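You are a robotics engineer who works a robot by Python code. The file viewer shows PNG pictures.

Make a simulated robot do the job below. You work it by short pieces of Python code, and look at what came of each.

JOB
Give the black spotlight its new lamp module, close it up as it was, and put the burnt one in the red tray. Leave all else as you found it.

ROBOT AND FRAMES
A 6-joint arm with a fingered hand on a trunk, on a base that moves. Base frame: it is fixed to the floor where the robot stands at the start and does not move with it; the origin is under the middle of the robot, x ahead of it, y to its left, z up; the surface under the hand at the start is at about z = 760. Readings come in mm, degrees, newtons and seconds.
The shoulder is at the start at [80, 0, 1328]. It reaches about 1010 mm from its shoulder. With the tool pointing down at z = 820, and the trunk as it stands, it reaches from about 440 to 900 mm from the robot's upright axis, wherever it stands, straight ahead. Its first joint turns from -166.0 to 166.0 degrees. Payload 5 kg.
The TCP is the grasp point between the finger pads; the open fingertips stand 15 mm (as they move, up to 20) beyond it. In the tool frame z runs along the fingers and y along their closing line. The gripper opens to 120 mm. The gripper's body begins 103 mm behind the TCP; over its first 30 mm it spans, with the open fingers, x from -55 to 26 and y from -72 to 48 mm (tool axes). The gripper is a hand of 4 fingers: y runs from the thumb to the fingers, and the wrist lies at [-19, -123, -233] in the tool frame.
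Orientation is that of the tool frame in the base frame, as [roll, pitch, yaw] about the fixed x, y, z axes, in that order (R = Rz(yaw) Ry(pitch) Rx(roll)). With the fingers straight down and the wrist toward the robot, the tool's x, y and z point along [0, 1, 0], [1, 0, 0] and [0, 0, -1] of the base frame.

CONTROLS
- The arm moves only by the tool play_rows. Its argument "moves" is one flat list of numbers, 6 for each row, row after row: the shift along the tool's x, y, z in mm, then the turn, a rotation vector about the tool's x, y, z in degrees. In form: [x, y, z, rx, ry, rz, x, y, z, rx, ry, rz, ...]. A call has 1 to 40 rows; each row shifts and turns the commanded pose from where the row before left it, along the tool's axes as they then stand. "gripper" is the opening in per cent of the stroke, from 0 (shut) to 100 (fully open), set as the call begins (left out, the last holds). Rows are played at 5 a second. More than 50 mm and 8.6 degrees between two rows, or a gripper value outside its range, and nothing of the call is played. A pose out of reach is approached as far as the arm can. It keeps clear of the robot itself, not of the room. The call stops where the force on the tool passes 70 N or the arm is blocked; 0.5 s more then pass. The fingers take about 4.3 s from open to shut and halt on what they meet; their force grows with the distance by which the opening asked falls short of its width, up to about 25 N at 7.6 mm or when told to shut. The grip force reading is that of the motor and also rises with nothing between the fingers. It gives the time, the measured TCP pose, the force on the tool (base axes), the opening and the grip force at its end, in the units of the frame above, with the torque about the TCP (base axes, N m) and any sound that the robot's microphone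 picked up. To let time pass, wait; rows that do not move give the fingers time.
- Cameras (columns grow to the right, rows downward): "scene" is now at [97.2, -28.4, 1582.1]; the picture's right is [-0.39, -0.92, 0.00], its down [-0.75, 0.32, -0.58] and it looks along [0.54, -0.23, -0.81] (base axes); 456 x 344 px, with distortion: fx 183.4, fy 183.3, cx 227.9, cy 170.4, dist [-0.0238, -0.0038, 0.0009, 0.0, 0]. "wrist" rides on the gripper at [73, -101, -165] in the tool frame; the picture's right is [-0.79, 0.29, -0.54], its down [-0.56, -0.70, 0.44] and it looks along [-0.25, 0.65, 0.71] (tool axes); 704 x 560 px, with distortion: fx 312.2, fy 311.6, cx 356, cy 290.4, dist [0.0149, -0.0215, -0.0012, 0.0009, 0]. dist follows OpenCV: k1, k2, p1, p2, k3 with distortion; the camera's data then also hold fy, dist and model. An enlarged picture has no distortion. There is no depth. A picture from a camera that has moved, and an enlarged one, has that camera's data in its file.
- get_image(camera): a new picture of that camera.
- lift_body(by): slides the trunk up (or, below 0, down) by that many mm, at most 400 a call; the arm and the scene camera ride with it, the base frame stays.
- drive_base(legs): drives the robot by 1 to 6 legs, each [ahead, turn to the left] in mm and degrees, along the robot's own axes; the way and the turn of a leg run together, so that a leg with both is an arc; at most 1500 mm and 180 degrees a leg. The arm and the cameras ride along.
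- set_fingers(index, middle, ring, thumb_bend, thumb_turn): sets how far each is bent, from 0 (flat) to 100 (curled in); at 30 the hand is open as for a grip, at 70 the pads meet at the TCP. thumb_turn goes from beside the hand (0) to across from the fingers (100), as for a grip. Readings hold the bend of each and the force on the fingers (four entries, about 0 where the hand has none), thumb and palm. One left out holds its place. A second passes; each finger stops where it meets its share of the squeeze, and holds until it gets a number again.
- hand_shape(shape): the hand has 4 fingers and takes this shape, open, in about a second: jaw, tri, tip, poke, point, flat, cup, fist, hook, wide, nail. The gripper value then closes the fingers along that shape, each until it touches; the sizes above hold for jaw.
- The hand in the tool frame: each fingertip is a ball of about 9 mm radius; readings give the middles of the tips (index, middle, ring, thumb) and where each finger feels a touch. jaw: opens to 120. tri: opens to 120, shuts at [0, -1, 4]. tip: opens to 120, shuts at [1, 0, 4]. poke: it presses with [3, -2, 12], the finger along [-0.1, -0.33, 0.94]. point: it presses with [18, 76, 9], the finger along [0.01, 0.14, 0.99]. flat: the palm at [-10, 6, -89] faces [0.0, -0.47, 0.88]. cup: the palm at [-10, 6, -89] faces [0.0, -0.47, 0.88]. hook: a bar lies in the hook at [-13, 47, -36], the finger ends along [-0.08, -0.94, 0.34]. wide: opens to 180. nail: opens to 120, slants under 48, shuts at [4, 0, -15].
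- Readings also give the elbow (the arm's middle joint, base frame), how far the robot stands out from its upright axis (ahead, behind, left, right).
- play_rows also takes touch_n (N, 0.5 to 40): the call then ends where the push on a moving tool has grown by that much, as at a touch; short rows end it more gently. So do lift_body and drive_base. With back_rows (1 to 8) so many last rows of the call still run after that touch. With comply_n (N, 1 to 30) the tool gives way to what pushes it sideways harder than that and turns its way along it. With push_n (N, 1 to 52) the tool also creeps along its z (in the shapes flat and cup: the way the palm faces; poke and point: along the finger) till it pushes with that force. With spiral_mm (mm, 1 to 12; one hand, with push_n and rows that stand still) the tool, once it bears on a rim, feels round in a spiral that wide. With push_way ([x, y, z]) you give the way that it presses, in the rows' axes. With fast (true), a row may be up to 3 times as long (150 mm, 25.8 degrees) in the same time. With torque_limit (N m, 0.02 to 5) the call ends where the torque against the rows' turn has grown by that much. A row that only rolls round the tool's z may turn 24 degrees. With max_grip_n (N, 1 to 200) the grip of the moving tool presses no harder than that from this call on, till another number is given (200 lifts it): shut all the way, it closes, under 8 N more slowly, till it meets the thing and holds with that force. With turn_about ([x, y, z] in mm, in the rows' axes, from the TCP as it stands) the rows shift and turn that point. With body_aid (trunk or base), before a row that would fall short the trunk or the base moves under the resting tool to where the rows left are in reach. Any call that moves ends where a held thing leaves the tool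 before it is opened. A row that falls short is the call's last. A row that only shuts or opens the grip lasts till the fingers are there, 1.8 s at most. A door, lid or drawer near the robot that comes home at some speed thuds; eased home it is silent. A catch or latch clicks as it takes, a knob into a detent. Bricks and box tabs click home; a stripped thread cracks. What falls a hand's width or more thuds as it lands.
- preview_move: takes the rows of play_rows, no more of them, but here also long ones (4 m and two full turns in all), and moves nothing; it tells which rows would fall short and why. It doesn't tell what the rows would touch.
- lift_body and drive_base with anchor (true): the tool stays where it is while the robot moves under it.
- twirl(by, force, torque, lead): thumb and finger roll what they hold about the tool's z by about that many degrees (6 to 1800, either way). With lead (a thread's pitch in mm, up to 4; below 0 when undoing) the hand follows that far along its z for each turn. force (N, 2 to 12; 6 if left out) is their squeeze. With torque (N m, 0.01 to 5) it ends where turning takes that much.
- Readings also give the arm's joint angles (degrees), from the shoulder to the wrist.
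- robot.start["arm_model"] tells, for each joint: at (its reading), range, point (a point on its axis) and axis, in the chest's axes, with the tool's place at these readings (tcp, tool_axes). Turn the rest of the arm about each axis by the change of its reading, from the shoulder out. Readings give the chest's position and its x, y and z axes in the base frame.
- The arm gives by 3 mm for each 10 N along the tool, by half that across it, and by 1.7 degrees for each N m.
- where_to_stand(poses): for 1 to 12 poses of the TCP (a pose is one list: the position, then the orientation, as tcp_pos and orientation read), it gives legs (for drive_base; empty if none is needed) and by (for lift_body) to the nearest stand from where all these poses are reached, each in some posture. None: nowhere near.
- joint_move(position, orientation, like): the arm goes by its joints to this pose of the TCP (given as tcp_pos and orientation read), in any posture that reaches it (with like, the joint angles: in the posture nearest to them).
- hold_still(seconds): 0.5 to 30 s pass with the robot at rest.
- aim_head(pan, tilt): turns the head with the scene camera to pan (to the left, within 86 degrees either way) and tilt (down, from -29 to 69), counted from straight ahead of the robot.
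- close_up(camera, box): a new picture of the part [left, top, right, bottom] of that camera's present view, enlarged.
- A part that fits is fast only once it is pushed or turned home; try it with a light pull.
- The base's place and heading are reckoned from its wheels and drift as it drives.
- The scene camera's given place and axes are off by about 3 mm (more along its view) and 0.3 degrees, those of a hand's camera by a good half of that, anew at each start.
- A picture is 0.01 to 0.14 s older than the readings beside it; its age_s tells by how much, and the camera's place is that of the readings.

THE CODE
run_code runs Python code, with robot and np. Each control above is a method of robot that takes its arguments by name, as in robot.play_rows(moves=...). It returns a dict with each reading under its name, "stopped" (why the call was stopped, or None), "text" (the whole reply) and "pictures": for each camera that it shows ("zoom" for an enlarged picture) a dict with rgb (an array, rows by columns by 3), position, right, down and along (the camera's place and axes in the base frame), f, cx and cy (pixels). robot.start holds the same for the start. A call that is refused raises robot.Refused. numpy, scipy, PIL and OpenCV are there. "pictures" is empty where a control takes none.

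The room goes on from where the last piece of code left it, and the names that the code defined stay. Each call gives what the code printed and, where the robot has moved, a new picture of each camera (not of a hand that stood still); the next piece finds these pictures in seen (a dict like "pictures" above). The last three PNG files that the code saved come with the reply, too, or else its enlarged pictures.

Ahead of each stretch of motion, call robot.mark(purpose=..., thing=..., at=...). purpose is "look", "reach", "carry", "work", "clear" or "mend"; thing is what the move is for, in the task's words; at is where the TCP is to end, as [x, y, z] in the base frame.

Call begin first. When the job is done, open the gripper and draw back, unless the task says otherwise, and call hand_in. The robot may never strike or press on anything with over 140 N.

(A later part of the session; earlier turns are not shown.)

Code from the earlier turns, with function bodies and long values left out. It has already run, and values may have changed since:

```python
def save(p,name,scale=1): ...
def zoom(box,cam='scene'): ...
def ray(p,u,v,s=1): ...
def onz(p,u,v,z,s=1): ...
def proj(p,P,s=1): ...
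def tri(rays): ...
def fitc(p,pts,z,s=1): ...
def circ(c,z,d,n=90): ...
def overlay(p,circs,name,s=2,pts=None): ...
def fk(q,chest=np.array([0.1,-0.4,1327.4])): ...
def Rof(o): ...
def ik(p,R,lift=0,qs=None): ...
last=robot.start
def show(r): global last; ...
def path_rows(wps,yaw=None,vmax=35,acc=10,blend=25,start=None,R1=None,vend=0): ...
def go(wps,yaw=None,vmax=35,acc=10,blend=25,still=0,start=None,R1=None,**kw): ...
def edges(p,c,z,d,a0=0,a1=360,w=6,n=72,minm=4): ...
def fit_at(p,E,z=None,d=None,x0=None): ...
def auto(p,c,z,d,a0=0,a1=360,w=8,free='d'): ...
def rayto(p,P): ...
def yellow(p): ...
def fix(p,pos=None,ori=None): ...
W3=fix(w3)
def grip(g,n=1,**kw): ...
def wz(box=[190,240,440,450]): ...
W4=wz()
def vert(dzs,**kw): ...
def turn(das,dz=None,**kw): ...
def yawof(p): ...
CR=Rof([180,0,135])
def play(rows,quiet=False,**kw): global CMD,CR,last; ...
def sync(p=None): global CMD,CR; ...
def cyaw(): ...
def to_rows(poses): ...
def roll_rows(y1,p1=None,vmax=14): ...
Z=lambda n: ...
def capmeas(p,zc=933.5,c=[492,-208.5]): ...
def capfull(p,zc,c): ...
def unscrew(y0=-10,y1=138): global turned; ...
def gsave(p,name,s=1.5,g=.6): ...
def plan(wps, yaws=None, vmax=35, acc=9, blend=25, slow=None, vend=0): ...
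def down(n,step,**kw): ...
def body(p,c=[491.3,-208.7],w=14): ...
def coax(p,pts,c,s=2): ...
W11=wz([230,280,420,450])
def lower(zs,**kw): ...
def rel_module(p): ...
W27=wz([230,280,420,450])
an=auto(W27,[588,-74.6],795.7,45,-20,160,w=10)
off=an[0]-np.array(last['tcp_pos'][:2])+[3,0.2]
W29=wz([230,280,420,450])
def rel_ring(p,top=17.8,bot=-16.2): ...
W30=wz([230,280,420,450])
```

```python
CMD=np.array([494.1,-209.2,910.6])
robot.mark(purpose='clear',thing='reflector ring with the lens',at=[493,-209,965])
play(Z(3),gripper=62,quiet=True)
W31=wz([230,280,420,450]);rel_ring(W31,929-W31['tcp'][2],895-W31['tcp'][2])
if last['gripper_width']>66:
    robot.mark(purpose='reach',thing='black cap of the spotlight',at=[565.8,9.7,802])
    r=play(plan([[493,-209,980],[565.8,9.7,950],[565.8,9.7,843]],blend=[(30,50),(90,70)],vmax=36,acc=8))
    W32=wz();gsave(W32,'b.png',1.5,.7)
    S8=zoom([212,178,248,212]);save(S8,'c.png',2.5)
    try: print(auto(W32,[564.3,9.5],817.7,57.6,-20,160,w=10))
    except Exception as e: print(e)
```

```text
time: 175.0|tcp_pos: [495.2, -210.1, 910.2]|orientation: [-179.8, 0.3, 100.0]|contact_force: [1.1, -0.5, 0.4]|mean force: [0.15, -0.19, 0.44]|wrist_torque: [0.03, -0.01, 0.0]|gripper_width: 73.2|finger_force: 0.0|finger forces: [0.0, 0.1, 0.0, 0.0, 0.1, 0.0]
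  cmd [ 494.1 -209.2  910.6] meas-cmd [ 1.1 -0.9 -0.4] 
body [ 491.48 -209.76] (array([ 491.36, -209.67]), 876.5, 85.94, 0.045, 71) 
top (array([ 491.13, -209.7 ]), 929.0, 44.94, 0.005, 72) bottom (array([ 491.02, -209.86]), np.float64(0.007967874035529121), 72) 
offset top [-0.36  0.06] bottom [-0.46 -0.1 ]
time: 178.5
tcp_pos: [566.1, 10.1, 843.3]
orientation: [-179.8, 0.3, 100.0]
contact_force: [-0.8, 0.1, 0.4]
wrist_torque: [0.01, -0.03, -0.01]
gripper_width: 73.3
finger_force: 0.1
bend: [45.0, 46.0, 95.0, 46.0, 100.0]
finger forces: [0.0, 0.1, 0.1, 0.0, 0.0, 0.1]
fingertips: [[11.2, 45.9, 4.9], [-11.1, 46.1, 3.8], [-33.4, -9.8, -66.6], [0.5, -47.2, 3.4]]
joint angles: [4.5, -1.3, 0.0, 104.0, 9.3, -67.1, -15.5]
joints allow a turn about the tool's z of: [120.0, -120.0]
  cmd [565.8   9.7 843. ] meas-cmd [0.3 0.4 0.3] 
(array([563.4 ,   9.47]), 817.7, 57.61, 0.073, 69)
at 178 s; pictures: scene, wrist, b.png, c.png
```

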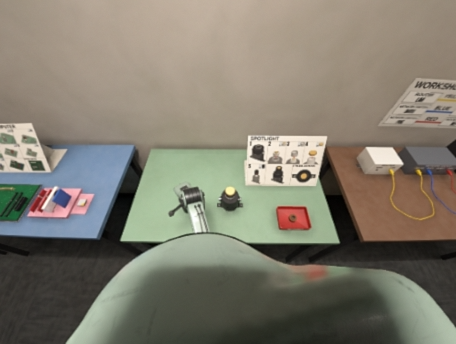

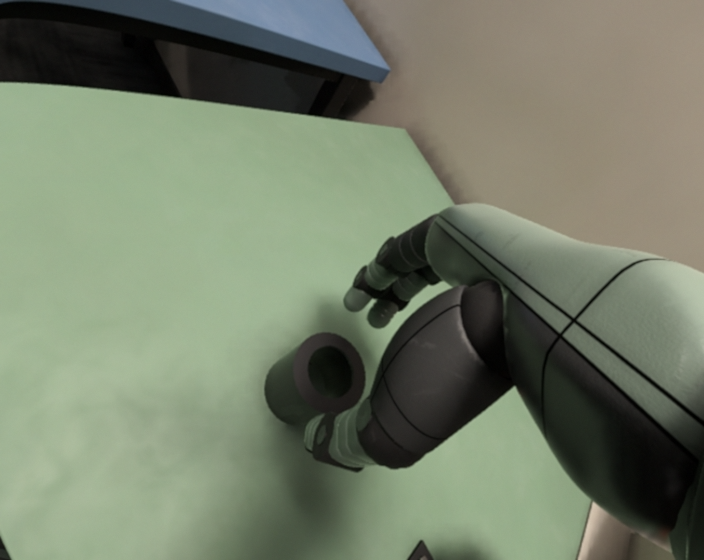

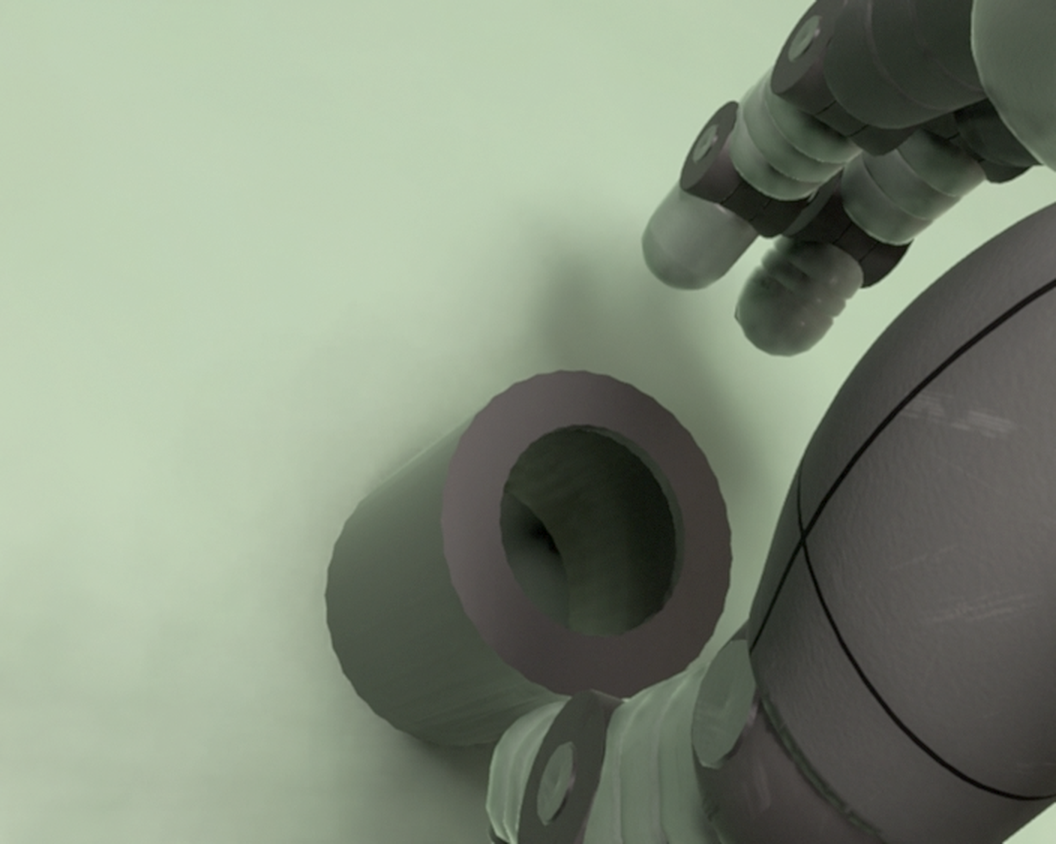

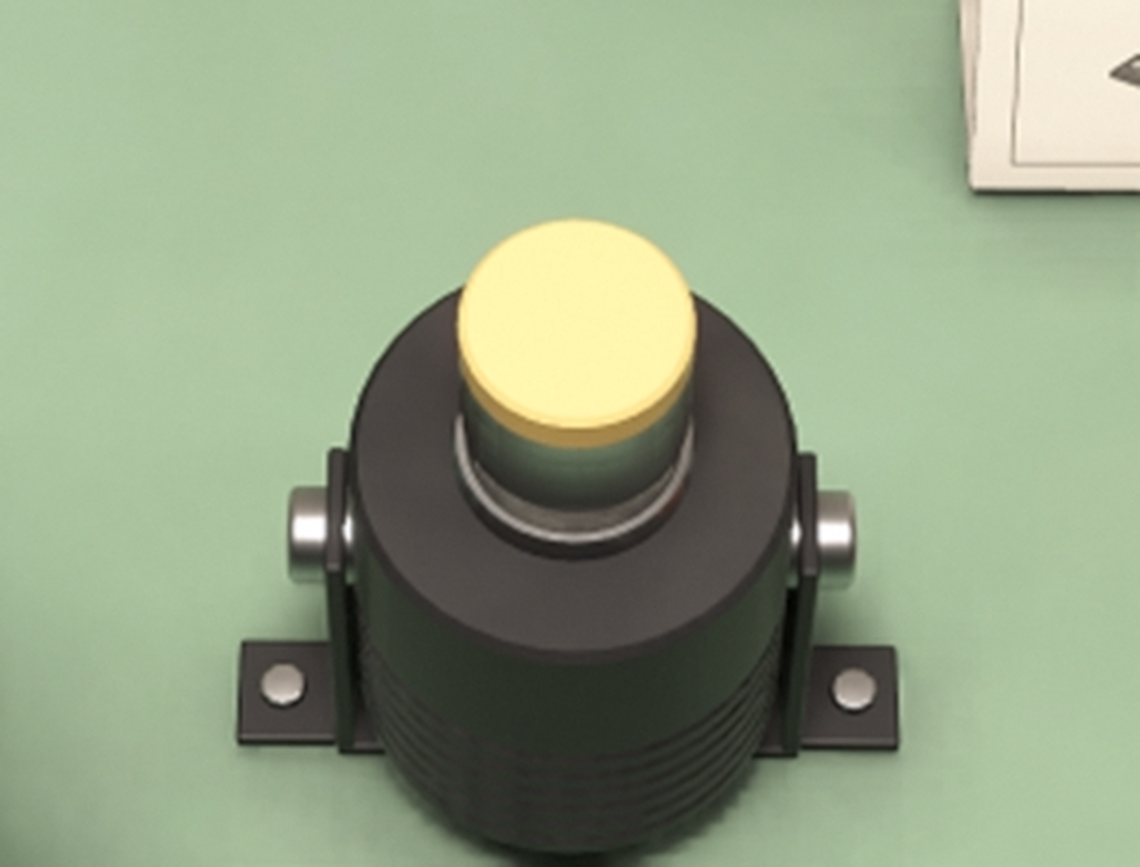

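```python
print('inner radius',[np.linalg.norm(onz(W32,u,v,761.7,1.5)[:2]-[563.4,9.47]).round(1) for u,v in [(508,492),(540,520),(562,565),(570,615)]])
r=play(plan([[565.4,9.6,802.5]],vmax=18,acc=6),gripper=58,quiet=True)
W33=wz();an=auto(W33,[563.6,9.5],817.7,57.6,-20,160,w=10);print(an)
off=an[0]-np.array(last['tcp_pos'][:2])+[2.3,0.4];print(off)
if np.linalg.norm(off)<2 and an[4]>35:
    r=play(Z(3),gripper=0,max_grip_n=14)
    W34=wz();gsave(W34,'a.png',1.5,.7);print(auto(W34,an[0],817.7,57.6,-20,160,w=8),auto(W34,an[0],761.7,57.6,70,180,w=6))
```

```text
inner radius [np.float64(24.8), np.float64(24.8), np.float64(24.4), np.float64(25.0)]
time: 180.0|tcp_pos: [566.1, 8.9, 801.7]|orientation: [-179.8, 0.2, 100.0]|contact_force: [0.6, 1.0, 0.8]|wrist_torque: [0.01, -0.03, 0.04]|gripper_width: 68.9|finger_force: 0.1|finger forces: [0.0, 0.0, 0.0, 0.2, 0.0, 0.0]
  cmd [565.4   9.6 802.5] meas-cmd [ 0.7 -0.7 -0.8] 
(array([562.52,   9.18]), 817.7, 57.3, 0.071, 54)
[-1.28  0.68]
time: 182.1
tcp_pos: [566.1, 8.9, 801.9]
orientation: [-179.8, 0.3, 100.0]
contact_force: [0.8, 0.1, -0.4]
mean force: [0.0, 0.2, -0.12]
wrist_torque: [0.01, -0.03, 0.03]
gripper_width: 48.2
finger_force: 14.2
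bend: [54.0, 54.0, 100.0, 54.0, 100.0]
finger forces: [6.6, 6.3, 0.1, 0.0, 12.6, 0.1]
fingertips: [[11.2, 32.2, 4.9], [-11.3, 32.6, 3.8], [-32.9, -6.4, -75.4], [-0.4, -36.2, 3.4]]
touch: [[9.1, 25.9, 5.3], [-9.9, 26.3, 3.9], -, [-1.3, -28.0, 2.6]]
joint angles: [4.6, -1.5, 0.0, 97.4, 9.9, -60.3, -16.8]
joints allow a turn about the tool's z of: [170.0, -160.0]
  cmd [565.4   9.6 802.5] meas-cmd [ 0.7 -0.7 -0.6] 
(array([563.3 ,   9.09]), 817.7, 57.43, 0.078, 53) (array([562.68,   9.47]), 761.7, 56.47, 0.073, 72)
at 182 s; pictures: scene, wrist, a.png
```

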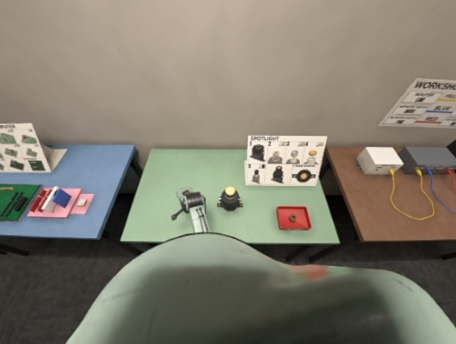

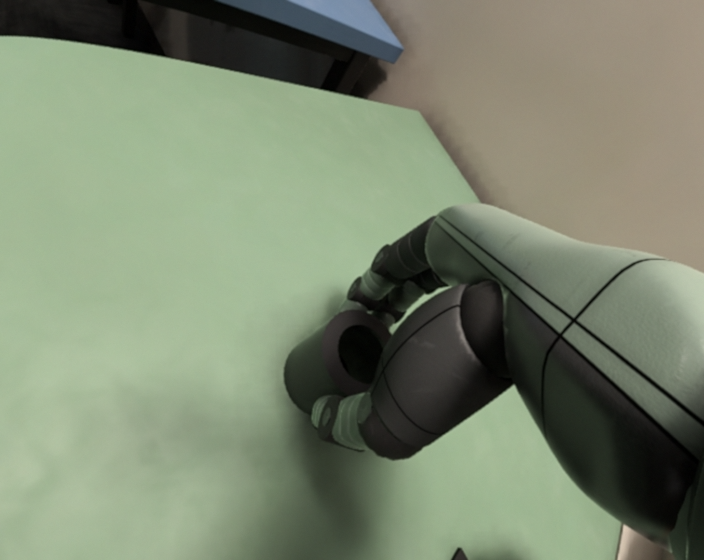

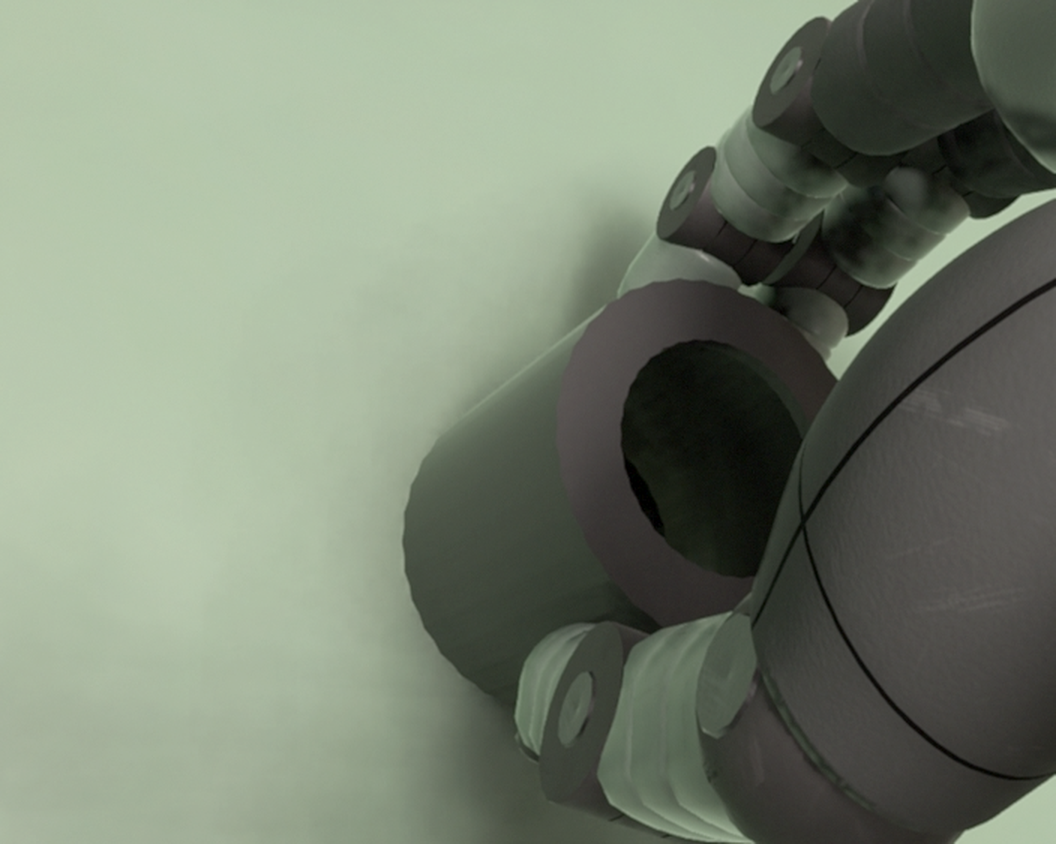

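```python
rows=plan([[565.4,9.6,1002],[493,-208.9,1002],[493,-208.9,977]],[105,125,125],blend=[(130,90),(50,21)],vmax=34,acc=7)
print(len(rows),robot.preview_move(moves=[float(x) for x in rows.ravel()])['text'])
robot.mark(purpose='carry',thing='black cap of the spotlight',at=[493,-208.9,922])
r=play(rows)
W35=wz([200,280,420,470]);gsave(W35,'a.png',2,.7)
S9=zoom([214,174,248,208]);gsave(S9,'b.png',2.5,.7)
def rel_cap(p,top=15.8,bot=-40.2):
    y=yawof(p)-90;cb,b=body(p,[491.3,-209.5],7);t=p['tcp'];c0=(t+p['R']@[.7,-2.7,0])[:2]
    m=auto(p,c0,t[2]+top,57.6,-30+y,150+y,w=8)
    u=auto(p,c0,t[2]+bot,57.6,60+y,165+y,w=5);xu=fit_at(p,edges(p,*u[:3],60+y,165+y,w=3),z=t[2]+bot,d=57.6,x0=m[0])
    print('body',cb,b,'\ntop',m,'bottom',xu,'\noffset top',m[0]-cb,'bottom',xu[0]-cb)
rel_cap(W35)
```

```text
17 every row is in reach
fingertips at the last pose, as now bent (base frame): [[514.0, -181.0, 972.0], [527.0, -198.0, 973.0], [507.0, -239.0, 1052.0], [464.0, -229.0, 974.0]]
time: 186.0
tcp_pos: [493.8, -207.0, 975.9]
orientation: [-179.9, -0.1, 125.1]
contact_force: [0.4, 0.5, -1.1]
wrist_torque: [-0.03, -0.04, -0.03]
gripper_width: 48.1
finger_force: 14.3
bend: [54.0, 54.0, 100.0, 54.0, 100.0]
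finger forces: [6.5, 6.2, 0.0, 0.0, 12.6, 0.0]
fingertips: [[11.2, 32.2, 4.9], [-11.3, 32.6, 3.8], [-33.5, -4.3, -77.6], [-0.4, -36.2, 3.4]]
touch: [[9.8, 26.5, 5.8], [-10.2, 26.9, 4.2], -, [-0.7, -28.1, 2.8]]
joint angles: [42.1, 13.3, 0.0, 109.1, 38.1, -108.7, -60.2]
joints allow a turn about the tool's z of: [130.0, -10.0]
  cmd [ 493.  -208.9  977. ] meas-cmd [ 0.8  1.9 -1.1] 
body [ 491.31 -208.39] (array([ 491.12, -208.34]), 876.5, 85.84, 0.056, 72) 
top (array([ 491.14, -208.  ]), 991.7, 57.38, 0.079, 68) bottom (array([ 490.95, -208.22]), np.float64(0.1252369524401189), 64) 
offset top [-0.17  0.39] bottom [-0.36  0.17]
at 186 s; pictures: scene, wrist, a.png, b.png
```

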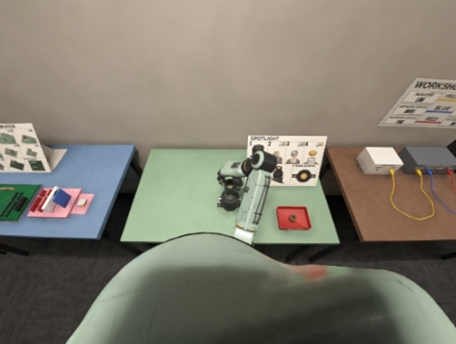

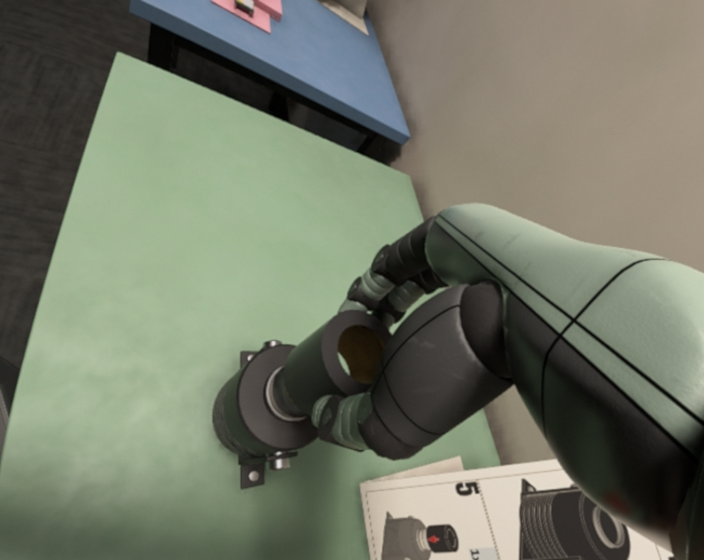

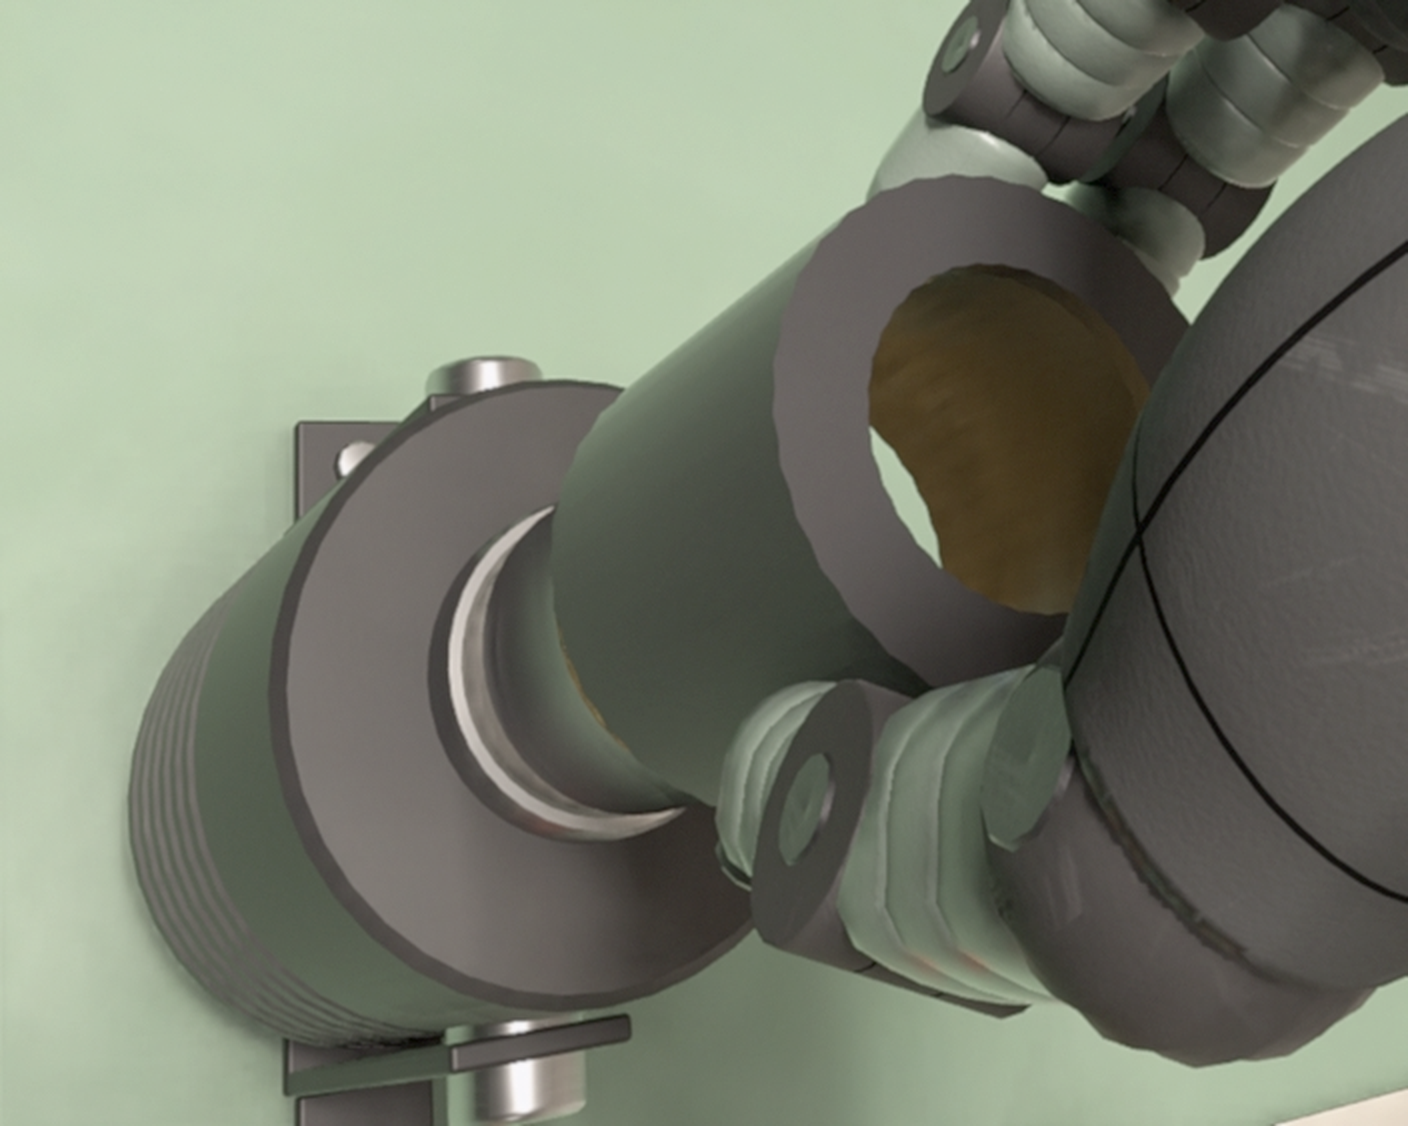

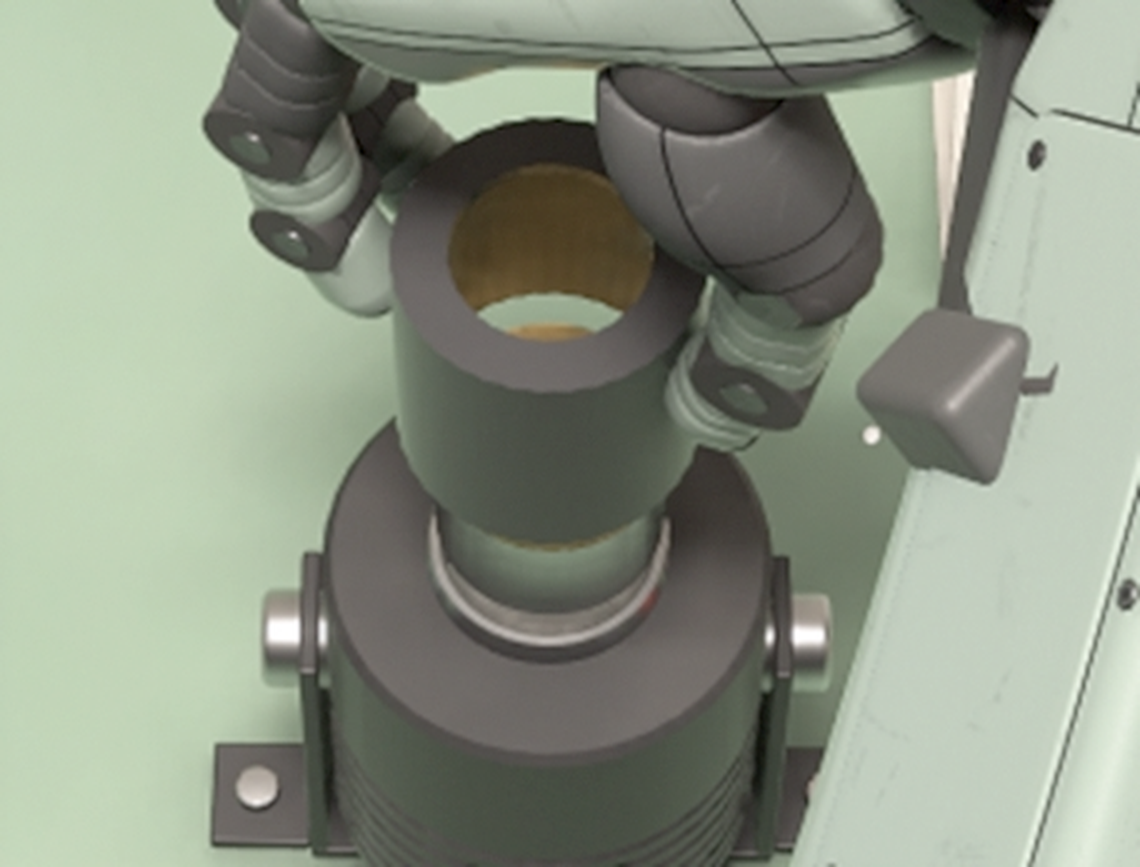

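```python
r=play(to_rows([([493.1,-208.7,z],CR) for z in (974.5,971,967.5,964,959.5,954.5,949.5,944.5,939.5,935,931.5,929)]),touch_n=3)
W36=wz([200,280,420,470]);gsave(W36,'a.png',1.5,.7)
try: rel_cap(W36)
except Exception as e: print(e)
```

```text
time: 188.7
tcp_pos: [494.6, -208.0, 928.4]
orientation: [-179.9, 0.2, 125.1]
contact_force: [0.2, 0.4, -1.2]
wrist_torque: [-0.03, -0.01, 0.0]
gripper_width: 48.1
finger_force: 13.9
bend: [54.0, 54.0, 100.0, 54.0, 100.0]
finger forces: [6.4, 6.3, 0.1, 0.0, 12.8, 0.0]
fingertips: [[11.2, 32.2, 4.9], [-11.3, 32.6, 3.8], [-33.5, -4.3, -77.6], [-0.4, -36.2, 3.4]]
touch: [[8.5, 25.6, 5.2], [-10.1, 27.3, 4.0], -, [-0.9, -27.6, 3.2]]
joint angles: [42.2, 10.5, 0.0, 104.3, 36.9, -102.3, -65.2]
joints allow a turn about the tool's z of: [140.0, -20.0]
  cmd [ 493.1 -208.7  929. ] meas-cmd [ 1.5  0.7 -0.6] 
body [ 491.44 -209.85] (array([ 491.25, -209.8 ]), 876.5, 85.87, 0.048, 72) 
top (array([ 491.88, -209.04]), 944.2, 57.56, 0.101, 68) bottom (array([ 491.86, -209.38]), np.float64(0.09488969195727037), 68) 
offset top [0.44 0.81] bottom [0.42 0.46]
at 189 s; pictures: scene, wrist, a.png
```

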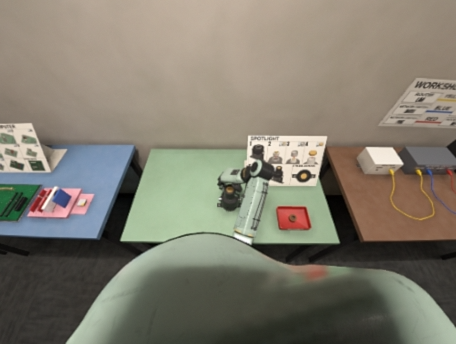

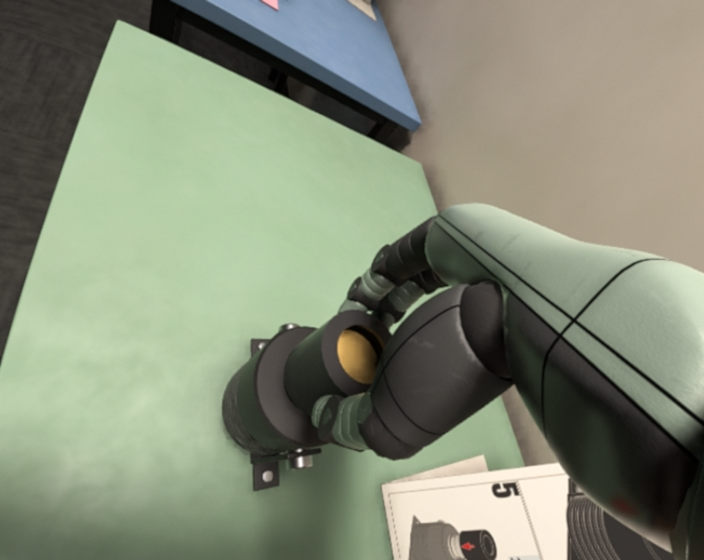

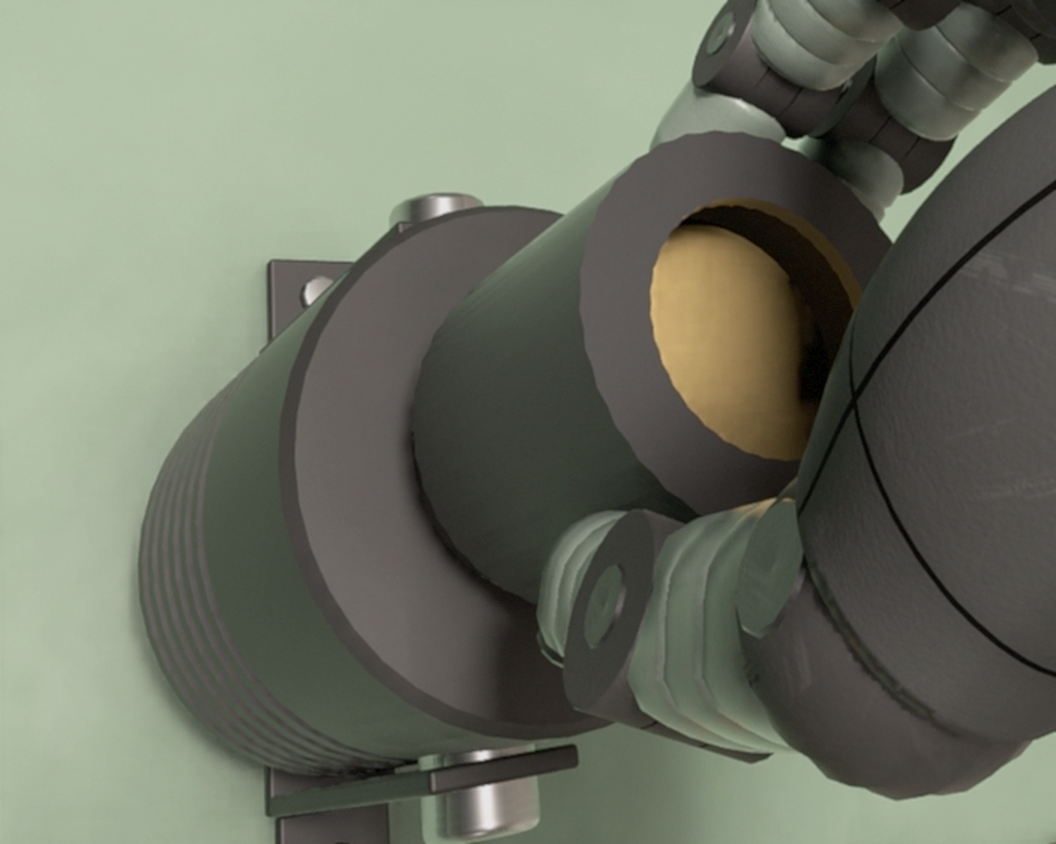

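```python
r=play(to_rows([([492.7,-209.2,z],CR) for z in (927.5,926,924.5,923.2,922,920.8,919.6,918.4,917.2,916)]),touch_n=4)
W37=wz([200,280,420,470]);gsave(W37,'a.png',1.5,.7)
try: rel_cap(W37)
except Exception as e: print(e)
```

```text
time: 190.8
tcp_pos: [493.6, -209.1, 921.0]
orientation: [179.9, 0.2, 125.0]
contact_force: [0.7, -0.1, 1.1]
wrist_torque: [-0.01, -0.01, 0.0]
gripper_width: 47.8
finger_force: 13.9
shape: tri
bend: [54.0, 54.0, 100.0, 54.0, 100.0]
finger forces: [6.5, 6.6, 0.1, 0.0, 12.6, 0.0]
fingertips: [[11.2, 32.2, 4.9], [-11.3, 33.3, 4.7], [-33.5, -4.3, -77.6], [-0.4, -36.2, 3.4]]
touch: [[9.7, 25.9, 4.3], [-10.1, 27.1, 5.1], -, [-1.1, -28.3, 3.4]]
joint angles: [42.3, 10.3, 0.0, 103.4, 36.8, -101.4, -66.0]
elbow: [165.1, -74.0, 1051.9]
joints allow a turn about the tool's z of: [140.0, -30.0]
trunk travel left (down, up): [-727.0, 113.0]
robot x, y, heading: [1.6, -2.1, 0.1]
stands out: [569.0, 296.0, 338.0, 359.0]
chest position: [-0.4, -0.7, 1447.9]
chest axes: [[1.0, 0.0, 0.0001], [0.0, 1.0, 0.0], [-0.0001, 0.0, 1.0]]
head pan, tilt: [-22.9, 54.3]
stopped in row 8: the force on the tool changed by as much as was asked; the commanded pose now lies on the row's line, as far along as the tool got
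  cmd [ 492.7 -209.2  916. ] meas-cmd [0.9 0.1 5. ] STOPPED
body [ 490.89 -210.06] (array([ 490.68, -210.01]), 876.5, 85.81, 0.045, 72) 
top (array([ 491.17, -210.22]), 936.8, 57.45, 0.086, 69) bottom (array([ 489.88, -210.68]), np.float64(0.19142181746381048), 72) 
offset top [ 0.28 -0.16] bottom [-1.01 -0.62]
at 191 s; pictures: scene, wrist, a.png
```

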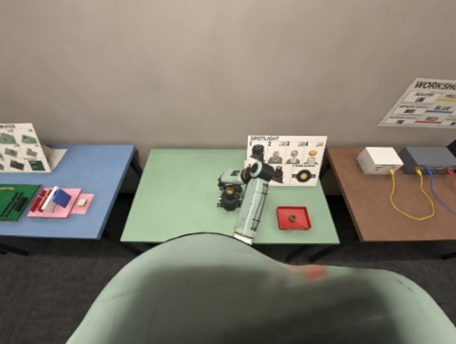

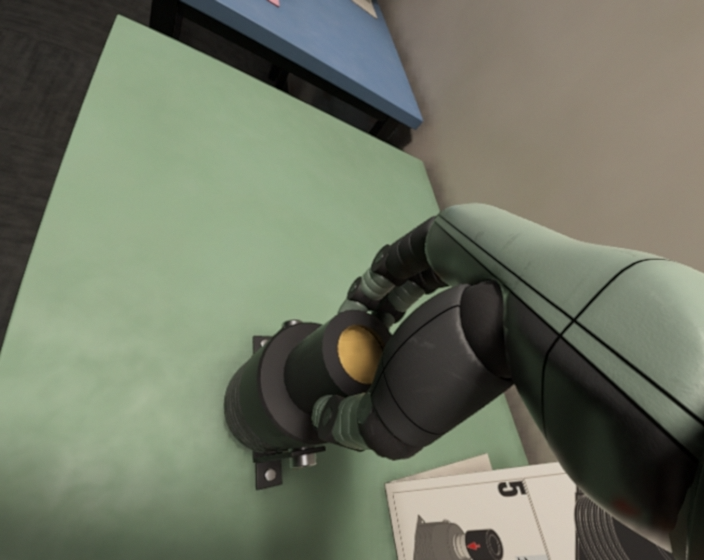

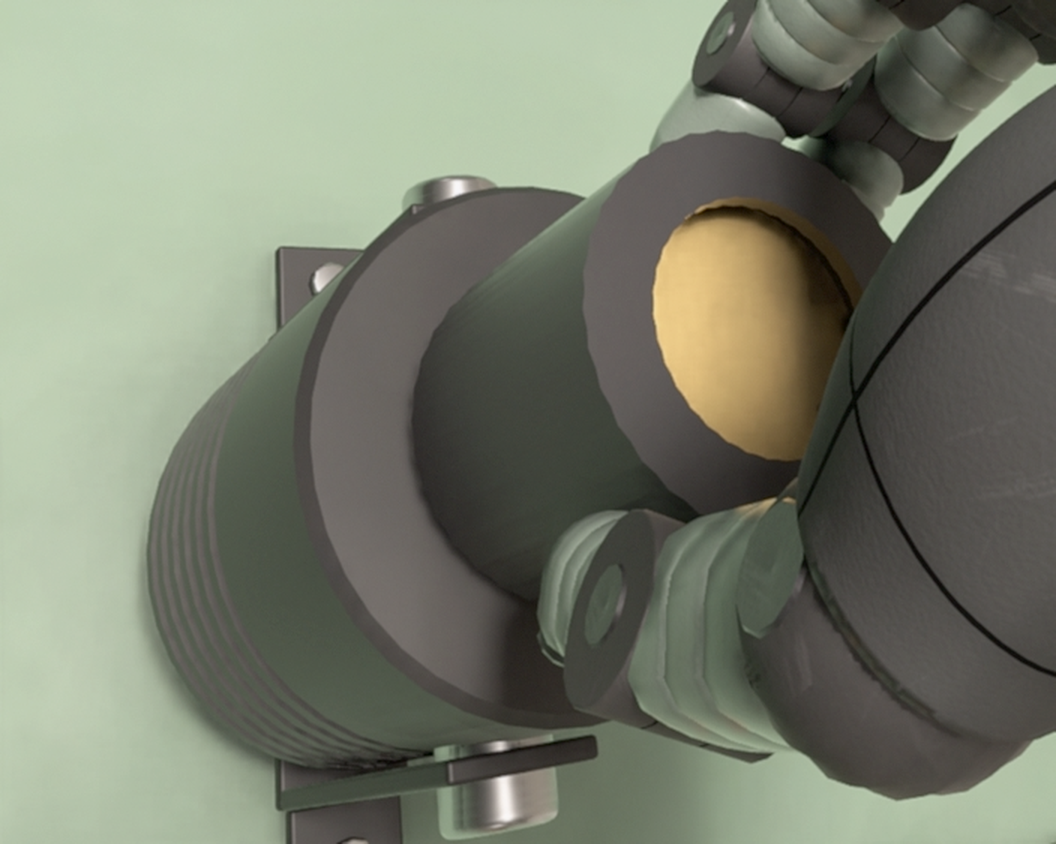

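```python
CMD=np.array([492.7,-209.2,921.0]);AXIS=np.array([492.8,-209.3])
robot.mark(purpose='work',thing='black cap of the spotlight',at=[*AXIS,918.5])
def cw_rows(y0,y1,z0,z1):
    ys=np.r_[y0-3,np.linspace(y0-9,y1+4,int(np.ceil((y0-y1-13)/8.4))+1),y1]
    return to_rows([([*AXIS,z0+(z1-z0)*(y0-y)/(y0-y1)],y) for y in ys])
r=play(np.r_[cw_rows(125,-10,919.3,918.3),Z(2)],torque_limit=0.2);screwed=135
W38=wz([200,280,420,470]);gsave(W38,'a.png',1.5,.55)
```

```text
time: 194.9
tcp_pos: [493.9, -208.8, 921.8]
orientation: [179.8, -0.1, -9.6]
contact_force: [1.0, -1.1, 3.4]
mean force: [0.27, -0.66, 4.19]
wrist_torque: [0.04, 0.0, 0.03]
gripper_width: 48.4
finger_force: 13.7
bend: [54.0, 54.0, 100.0, 54.0, 100.0]
finger forces: [6.4, 6.6, 0.0, 0.1, 12.8, 0.0]
fingertips: [[11.8, 32.6, 5.0], [-12.3, 33.4, 3.7], [-33.5, -4.3, -77.6], [1.0, -35.4, 2.9]]
touch: [[9.3, 25.4, 5.0], [-10.4, 26.7, 4.5], -, [-0.2, -27.7, 2.8]]
joint angles: [11.4, 8.2, 0.0, 105.8, -39.4, -107.8, 73.7]
joints allow a turn about the tool's z of: [10.0, -160.0]
  cmd [ 492.8 -209.3  918.3] meas-cmd [1.1 0.5 3.5]
at 195 s; pictures: scene, wrist, a.png
```

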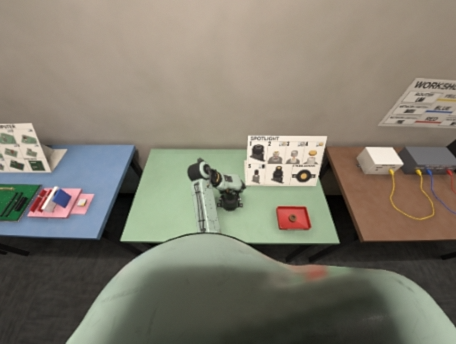

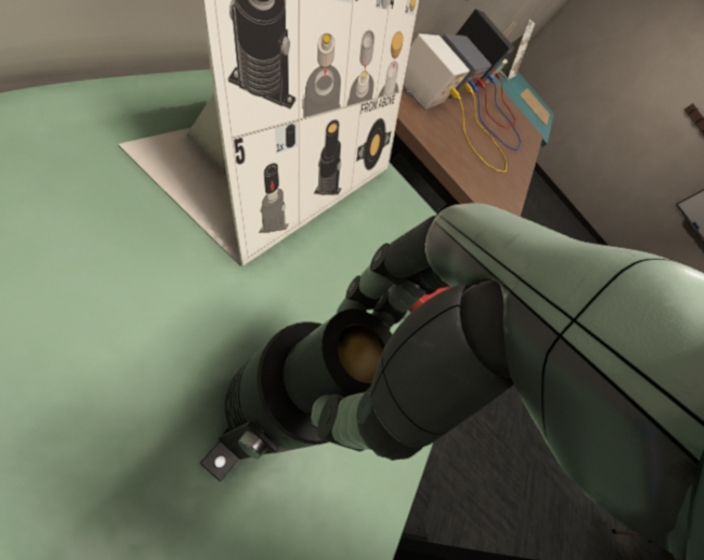

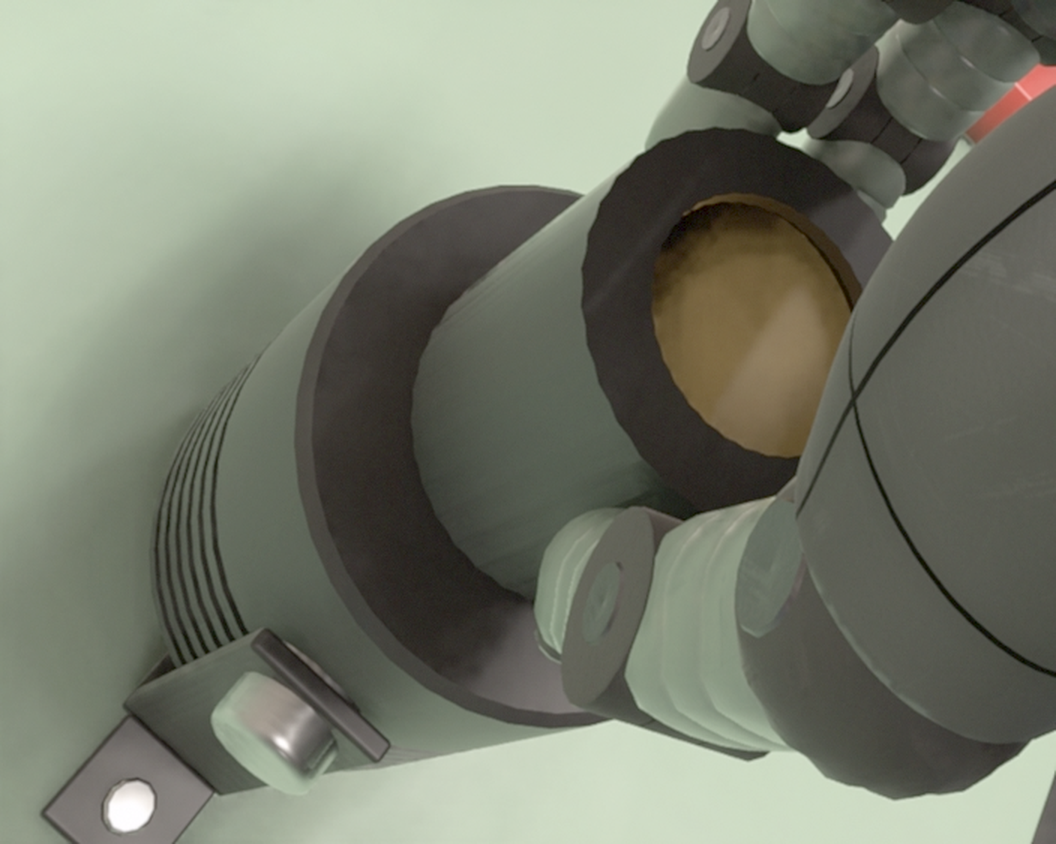

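```python
def capheight(p,zc):
    y=yawof(p)-90;cb,b=body(p,[491.3,-210],6)
    t=auto(p,cb,zc,57.6,-30+y,150+y,w=10);Et=edges(p,*t[:3],-30+y,165+y,w=3,n=200)
    xt=fit_at(p,Et,z=zc,d=57.6,x0=cb)[0];o=p['position'];v=(xt-o[:2])/(o[2]-zc);dz=(xt-cb)@v/(v@v)
    print('  CAP top',round(zc+dz,2),'side',xt-cb-dz*v,'body d',b[2]);return zc+dz
def screw(y0=138,y1=-10,tl=0.2,g=14):
    global screwed
    zg=921-screwed/360*1.5
    robot.mark(purpose='reach',thing='black cap of the spotlight',at=[*AXIS,zg])
    play(Z(1),gripper=58,quiet=True)
    r=play(roll_rows(y0,[*AXIS,zg]),quiet=True)
    if r['stopped']: return r
    try: print(screwed,end='');capheight(wz(),937.2-screwed/240)
    except Exception as e: print(e)
    robot.mark(purpose='work',thing='black cap of the spotlight',at=[*AXIS,zg-2])
    play(Z(2),gripper=0,max_grip_n=g,quiet=True)
    r=play(cw_rows(y0,y1,zg-1.2,zg-2.2),torque_limit=tl,quiet=True)
    screwed+=y0-(last['orientation'][2] if r['stopped'] else y1)
    return r
capheight(W4,933);capheight(W3,933);capheight(W37,937)
for i in range(2):
    r=screw()
    if r['stopped']: break
print(screwed)
```

```text
CAP top 933.11 side [-0.12 -0.17] body d 86.06
  CAP top 933.1 side [-0.1  -0.13] body d 86.07
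  CAP top 937.2 side [-0.01 -0.29] body d 85.8
time: 196.7|tcp_pos: [493.9, -208.8, 921.6]|orientation: [179.8, -0.1, -9.6]|contact_force: [-0.8, -0.3, -0.5]|mean force: [0.09, -0.23, 0.67]|wrist_torque: [-0.05, 0.03, -0.01]|gripper_width: 69.4|finger_force: 0.1|finger forces: [0.0, 0.0, 0.0, 0.0, 0.1, 0.0]
  cmd [ 492.8 -209.3  918.3] meas-cmd [1.1 0.5 3.3] 
time: 199.9|tcp_pos: [494.2, -208.6, 921.8]|orientation: [-179.9, 0.3, 138.3]|contact_force: [1.0, 0.1, -0.4]|wrist_torque: [0.04, 0.01, -0.06]|gripper_width: 69.8|finger_force: 0.1|finger forces: [0.0, 0.0, 0.1, 0.0, 0.0, 0.0]
  cmd [ 492.8  -209.3   920.44] meas-cmd [1.4  0.7  1.36] 
135  CAP top 937.45 side [ 0.03 -0.13] body d 86.56
time: 201.8|tcp_pos: [494.3, -208.3, 921.4]|orientation: [-179.9, 0.3, 138.1]|contact_force: [1.8, 1.5, -0.2]|mean force: [0.61, 0.41, -0.09]|wrist_torque: [0.05, -0.03, 0.02]|gripper_width: 47.7|finger_force: 14.4|finger forces: [6.6, 7.7, 0.0, 0.1, 12.7, 0.0]
  cmd [ 492.8  -209.3   920.44] meas-cmd [1.5  1.   0.96] 
time: 206.1|tcp_pos: [493.2, -208.9, 920.0]|orientation: [179.8, -0.1, -10.1]|contact_force: [-1.4, -1.0, 3.6]|wrist_torque: [0.07, -0.01, 0.05]|gripper_width: 48.5|finger_force: 13.4|finger forces: [7.0, 8.1, 0.1, 0.1, 13.0, 0.0]
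  cmd [ 492.8  -209.3   918.24] meas-cmd [0.4  0.4  1.76] 
time: 208.1|tcp_pos: [493.2, -208.8, 920.0]|orientation: [179.8, -0.1, -10.1]|contact_force: [0.0, -0.2, -0.3]|mean force: [0.02, -0.42, 0.22]|wrist_torque: [0.0, -0.02, 0.01]|gripper_width: 69.5|finger_force: 0.0|finger forces: [0.0, 0.0, 0.1, 0.0, 0.0, 0.1]
  cmd [ 492.8  -209.3   918.24] meas-cmd [0.4  0.5  1.76] 
time: 211.2|tcp_pos: [493.7, -208.5, 919.8]|orientation: [180.0, 0.4, 138.2]|contact_force: [0.0, -0.4, 0.2]|wrist_torque: [0.02, 0.0, -0.01]|gripper_width: 69.5|finger_force: 0.0|finger forces: [0.0, 0.0, 0.1, 0.0, 0.0, 0.1]
  cmd [ 492.8  -209.3   919.82] meas-cmd [ 0.9   0.8  -0.02] 
283  CAP top 936.54 side [ 0.01 -0.03] body d 86.27
time: 213.1|tcp_pos: [494.1, -208.0, 918.9]|orientation: [-179.8, -0.1, 138.2]|contact_force: [-0.3, 1.5, 0.3]|mean force: [0.17, 0.23, 0.11]|wrist_torque: [0.05, -0.02, 0.04]|gripper_width: 47.8|finger_force: 14.3|finger forces: [6.1, 6.2, 0.0, 0.0, 12.8, 0.0]
  cmd [ 492.8  -209.3   919.82] meas-cmd [ 1.3   1.3  -0.92] 
time: 217.5|tcp_pos: [492.9, -209.7, 918.3]|orientation: [179.7, -0.1, -10.1]|contact_force: [0.6, -3.0, 1.3]|wrist_torque: [-0.01, -0.02, 0.03]|gripper_width: 47.9|finger_force: 14.4|finger forces: [8.7, 8.0, 0.0, 0.0, 13.0, 0.0]
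  cmd [ 492.8  -209.3   917.62] meas-cmd [ 0.1  -0.4   0.68] 
431
at 218 s; pictures: scene, wrist, 219_zoom.png, 224_zoom.png
```

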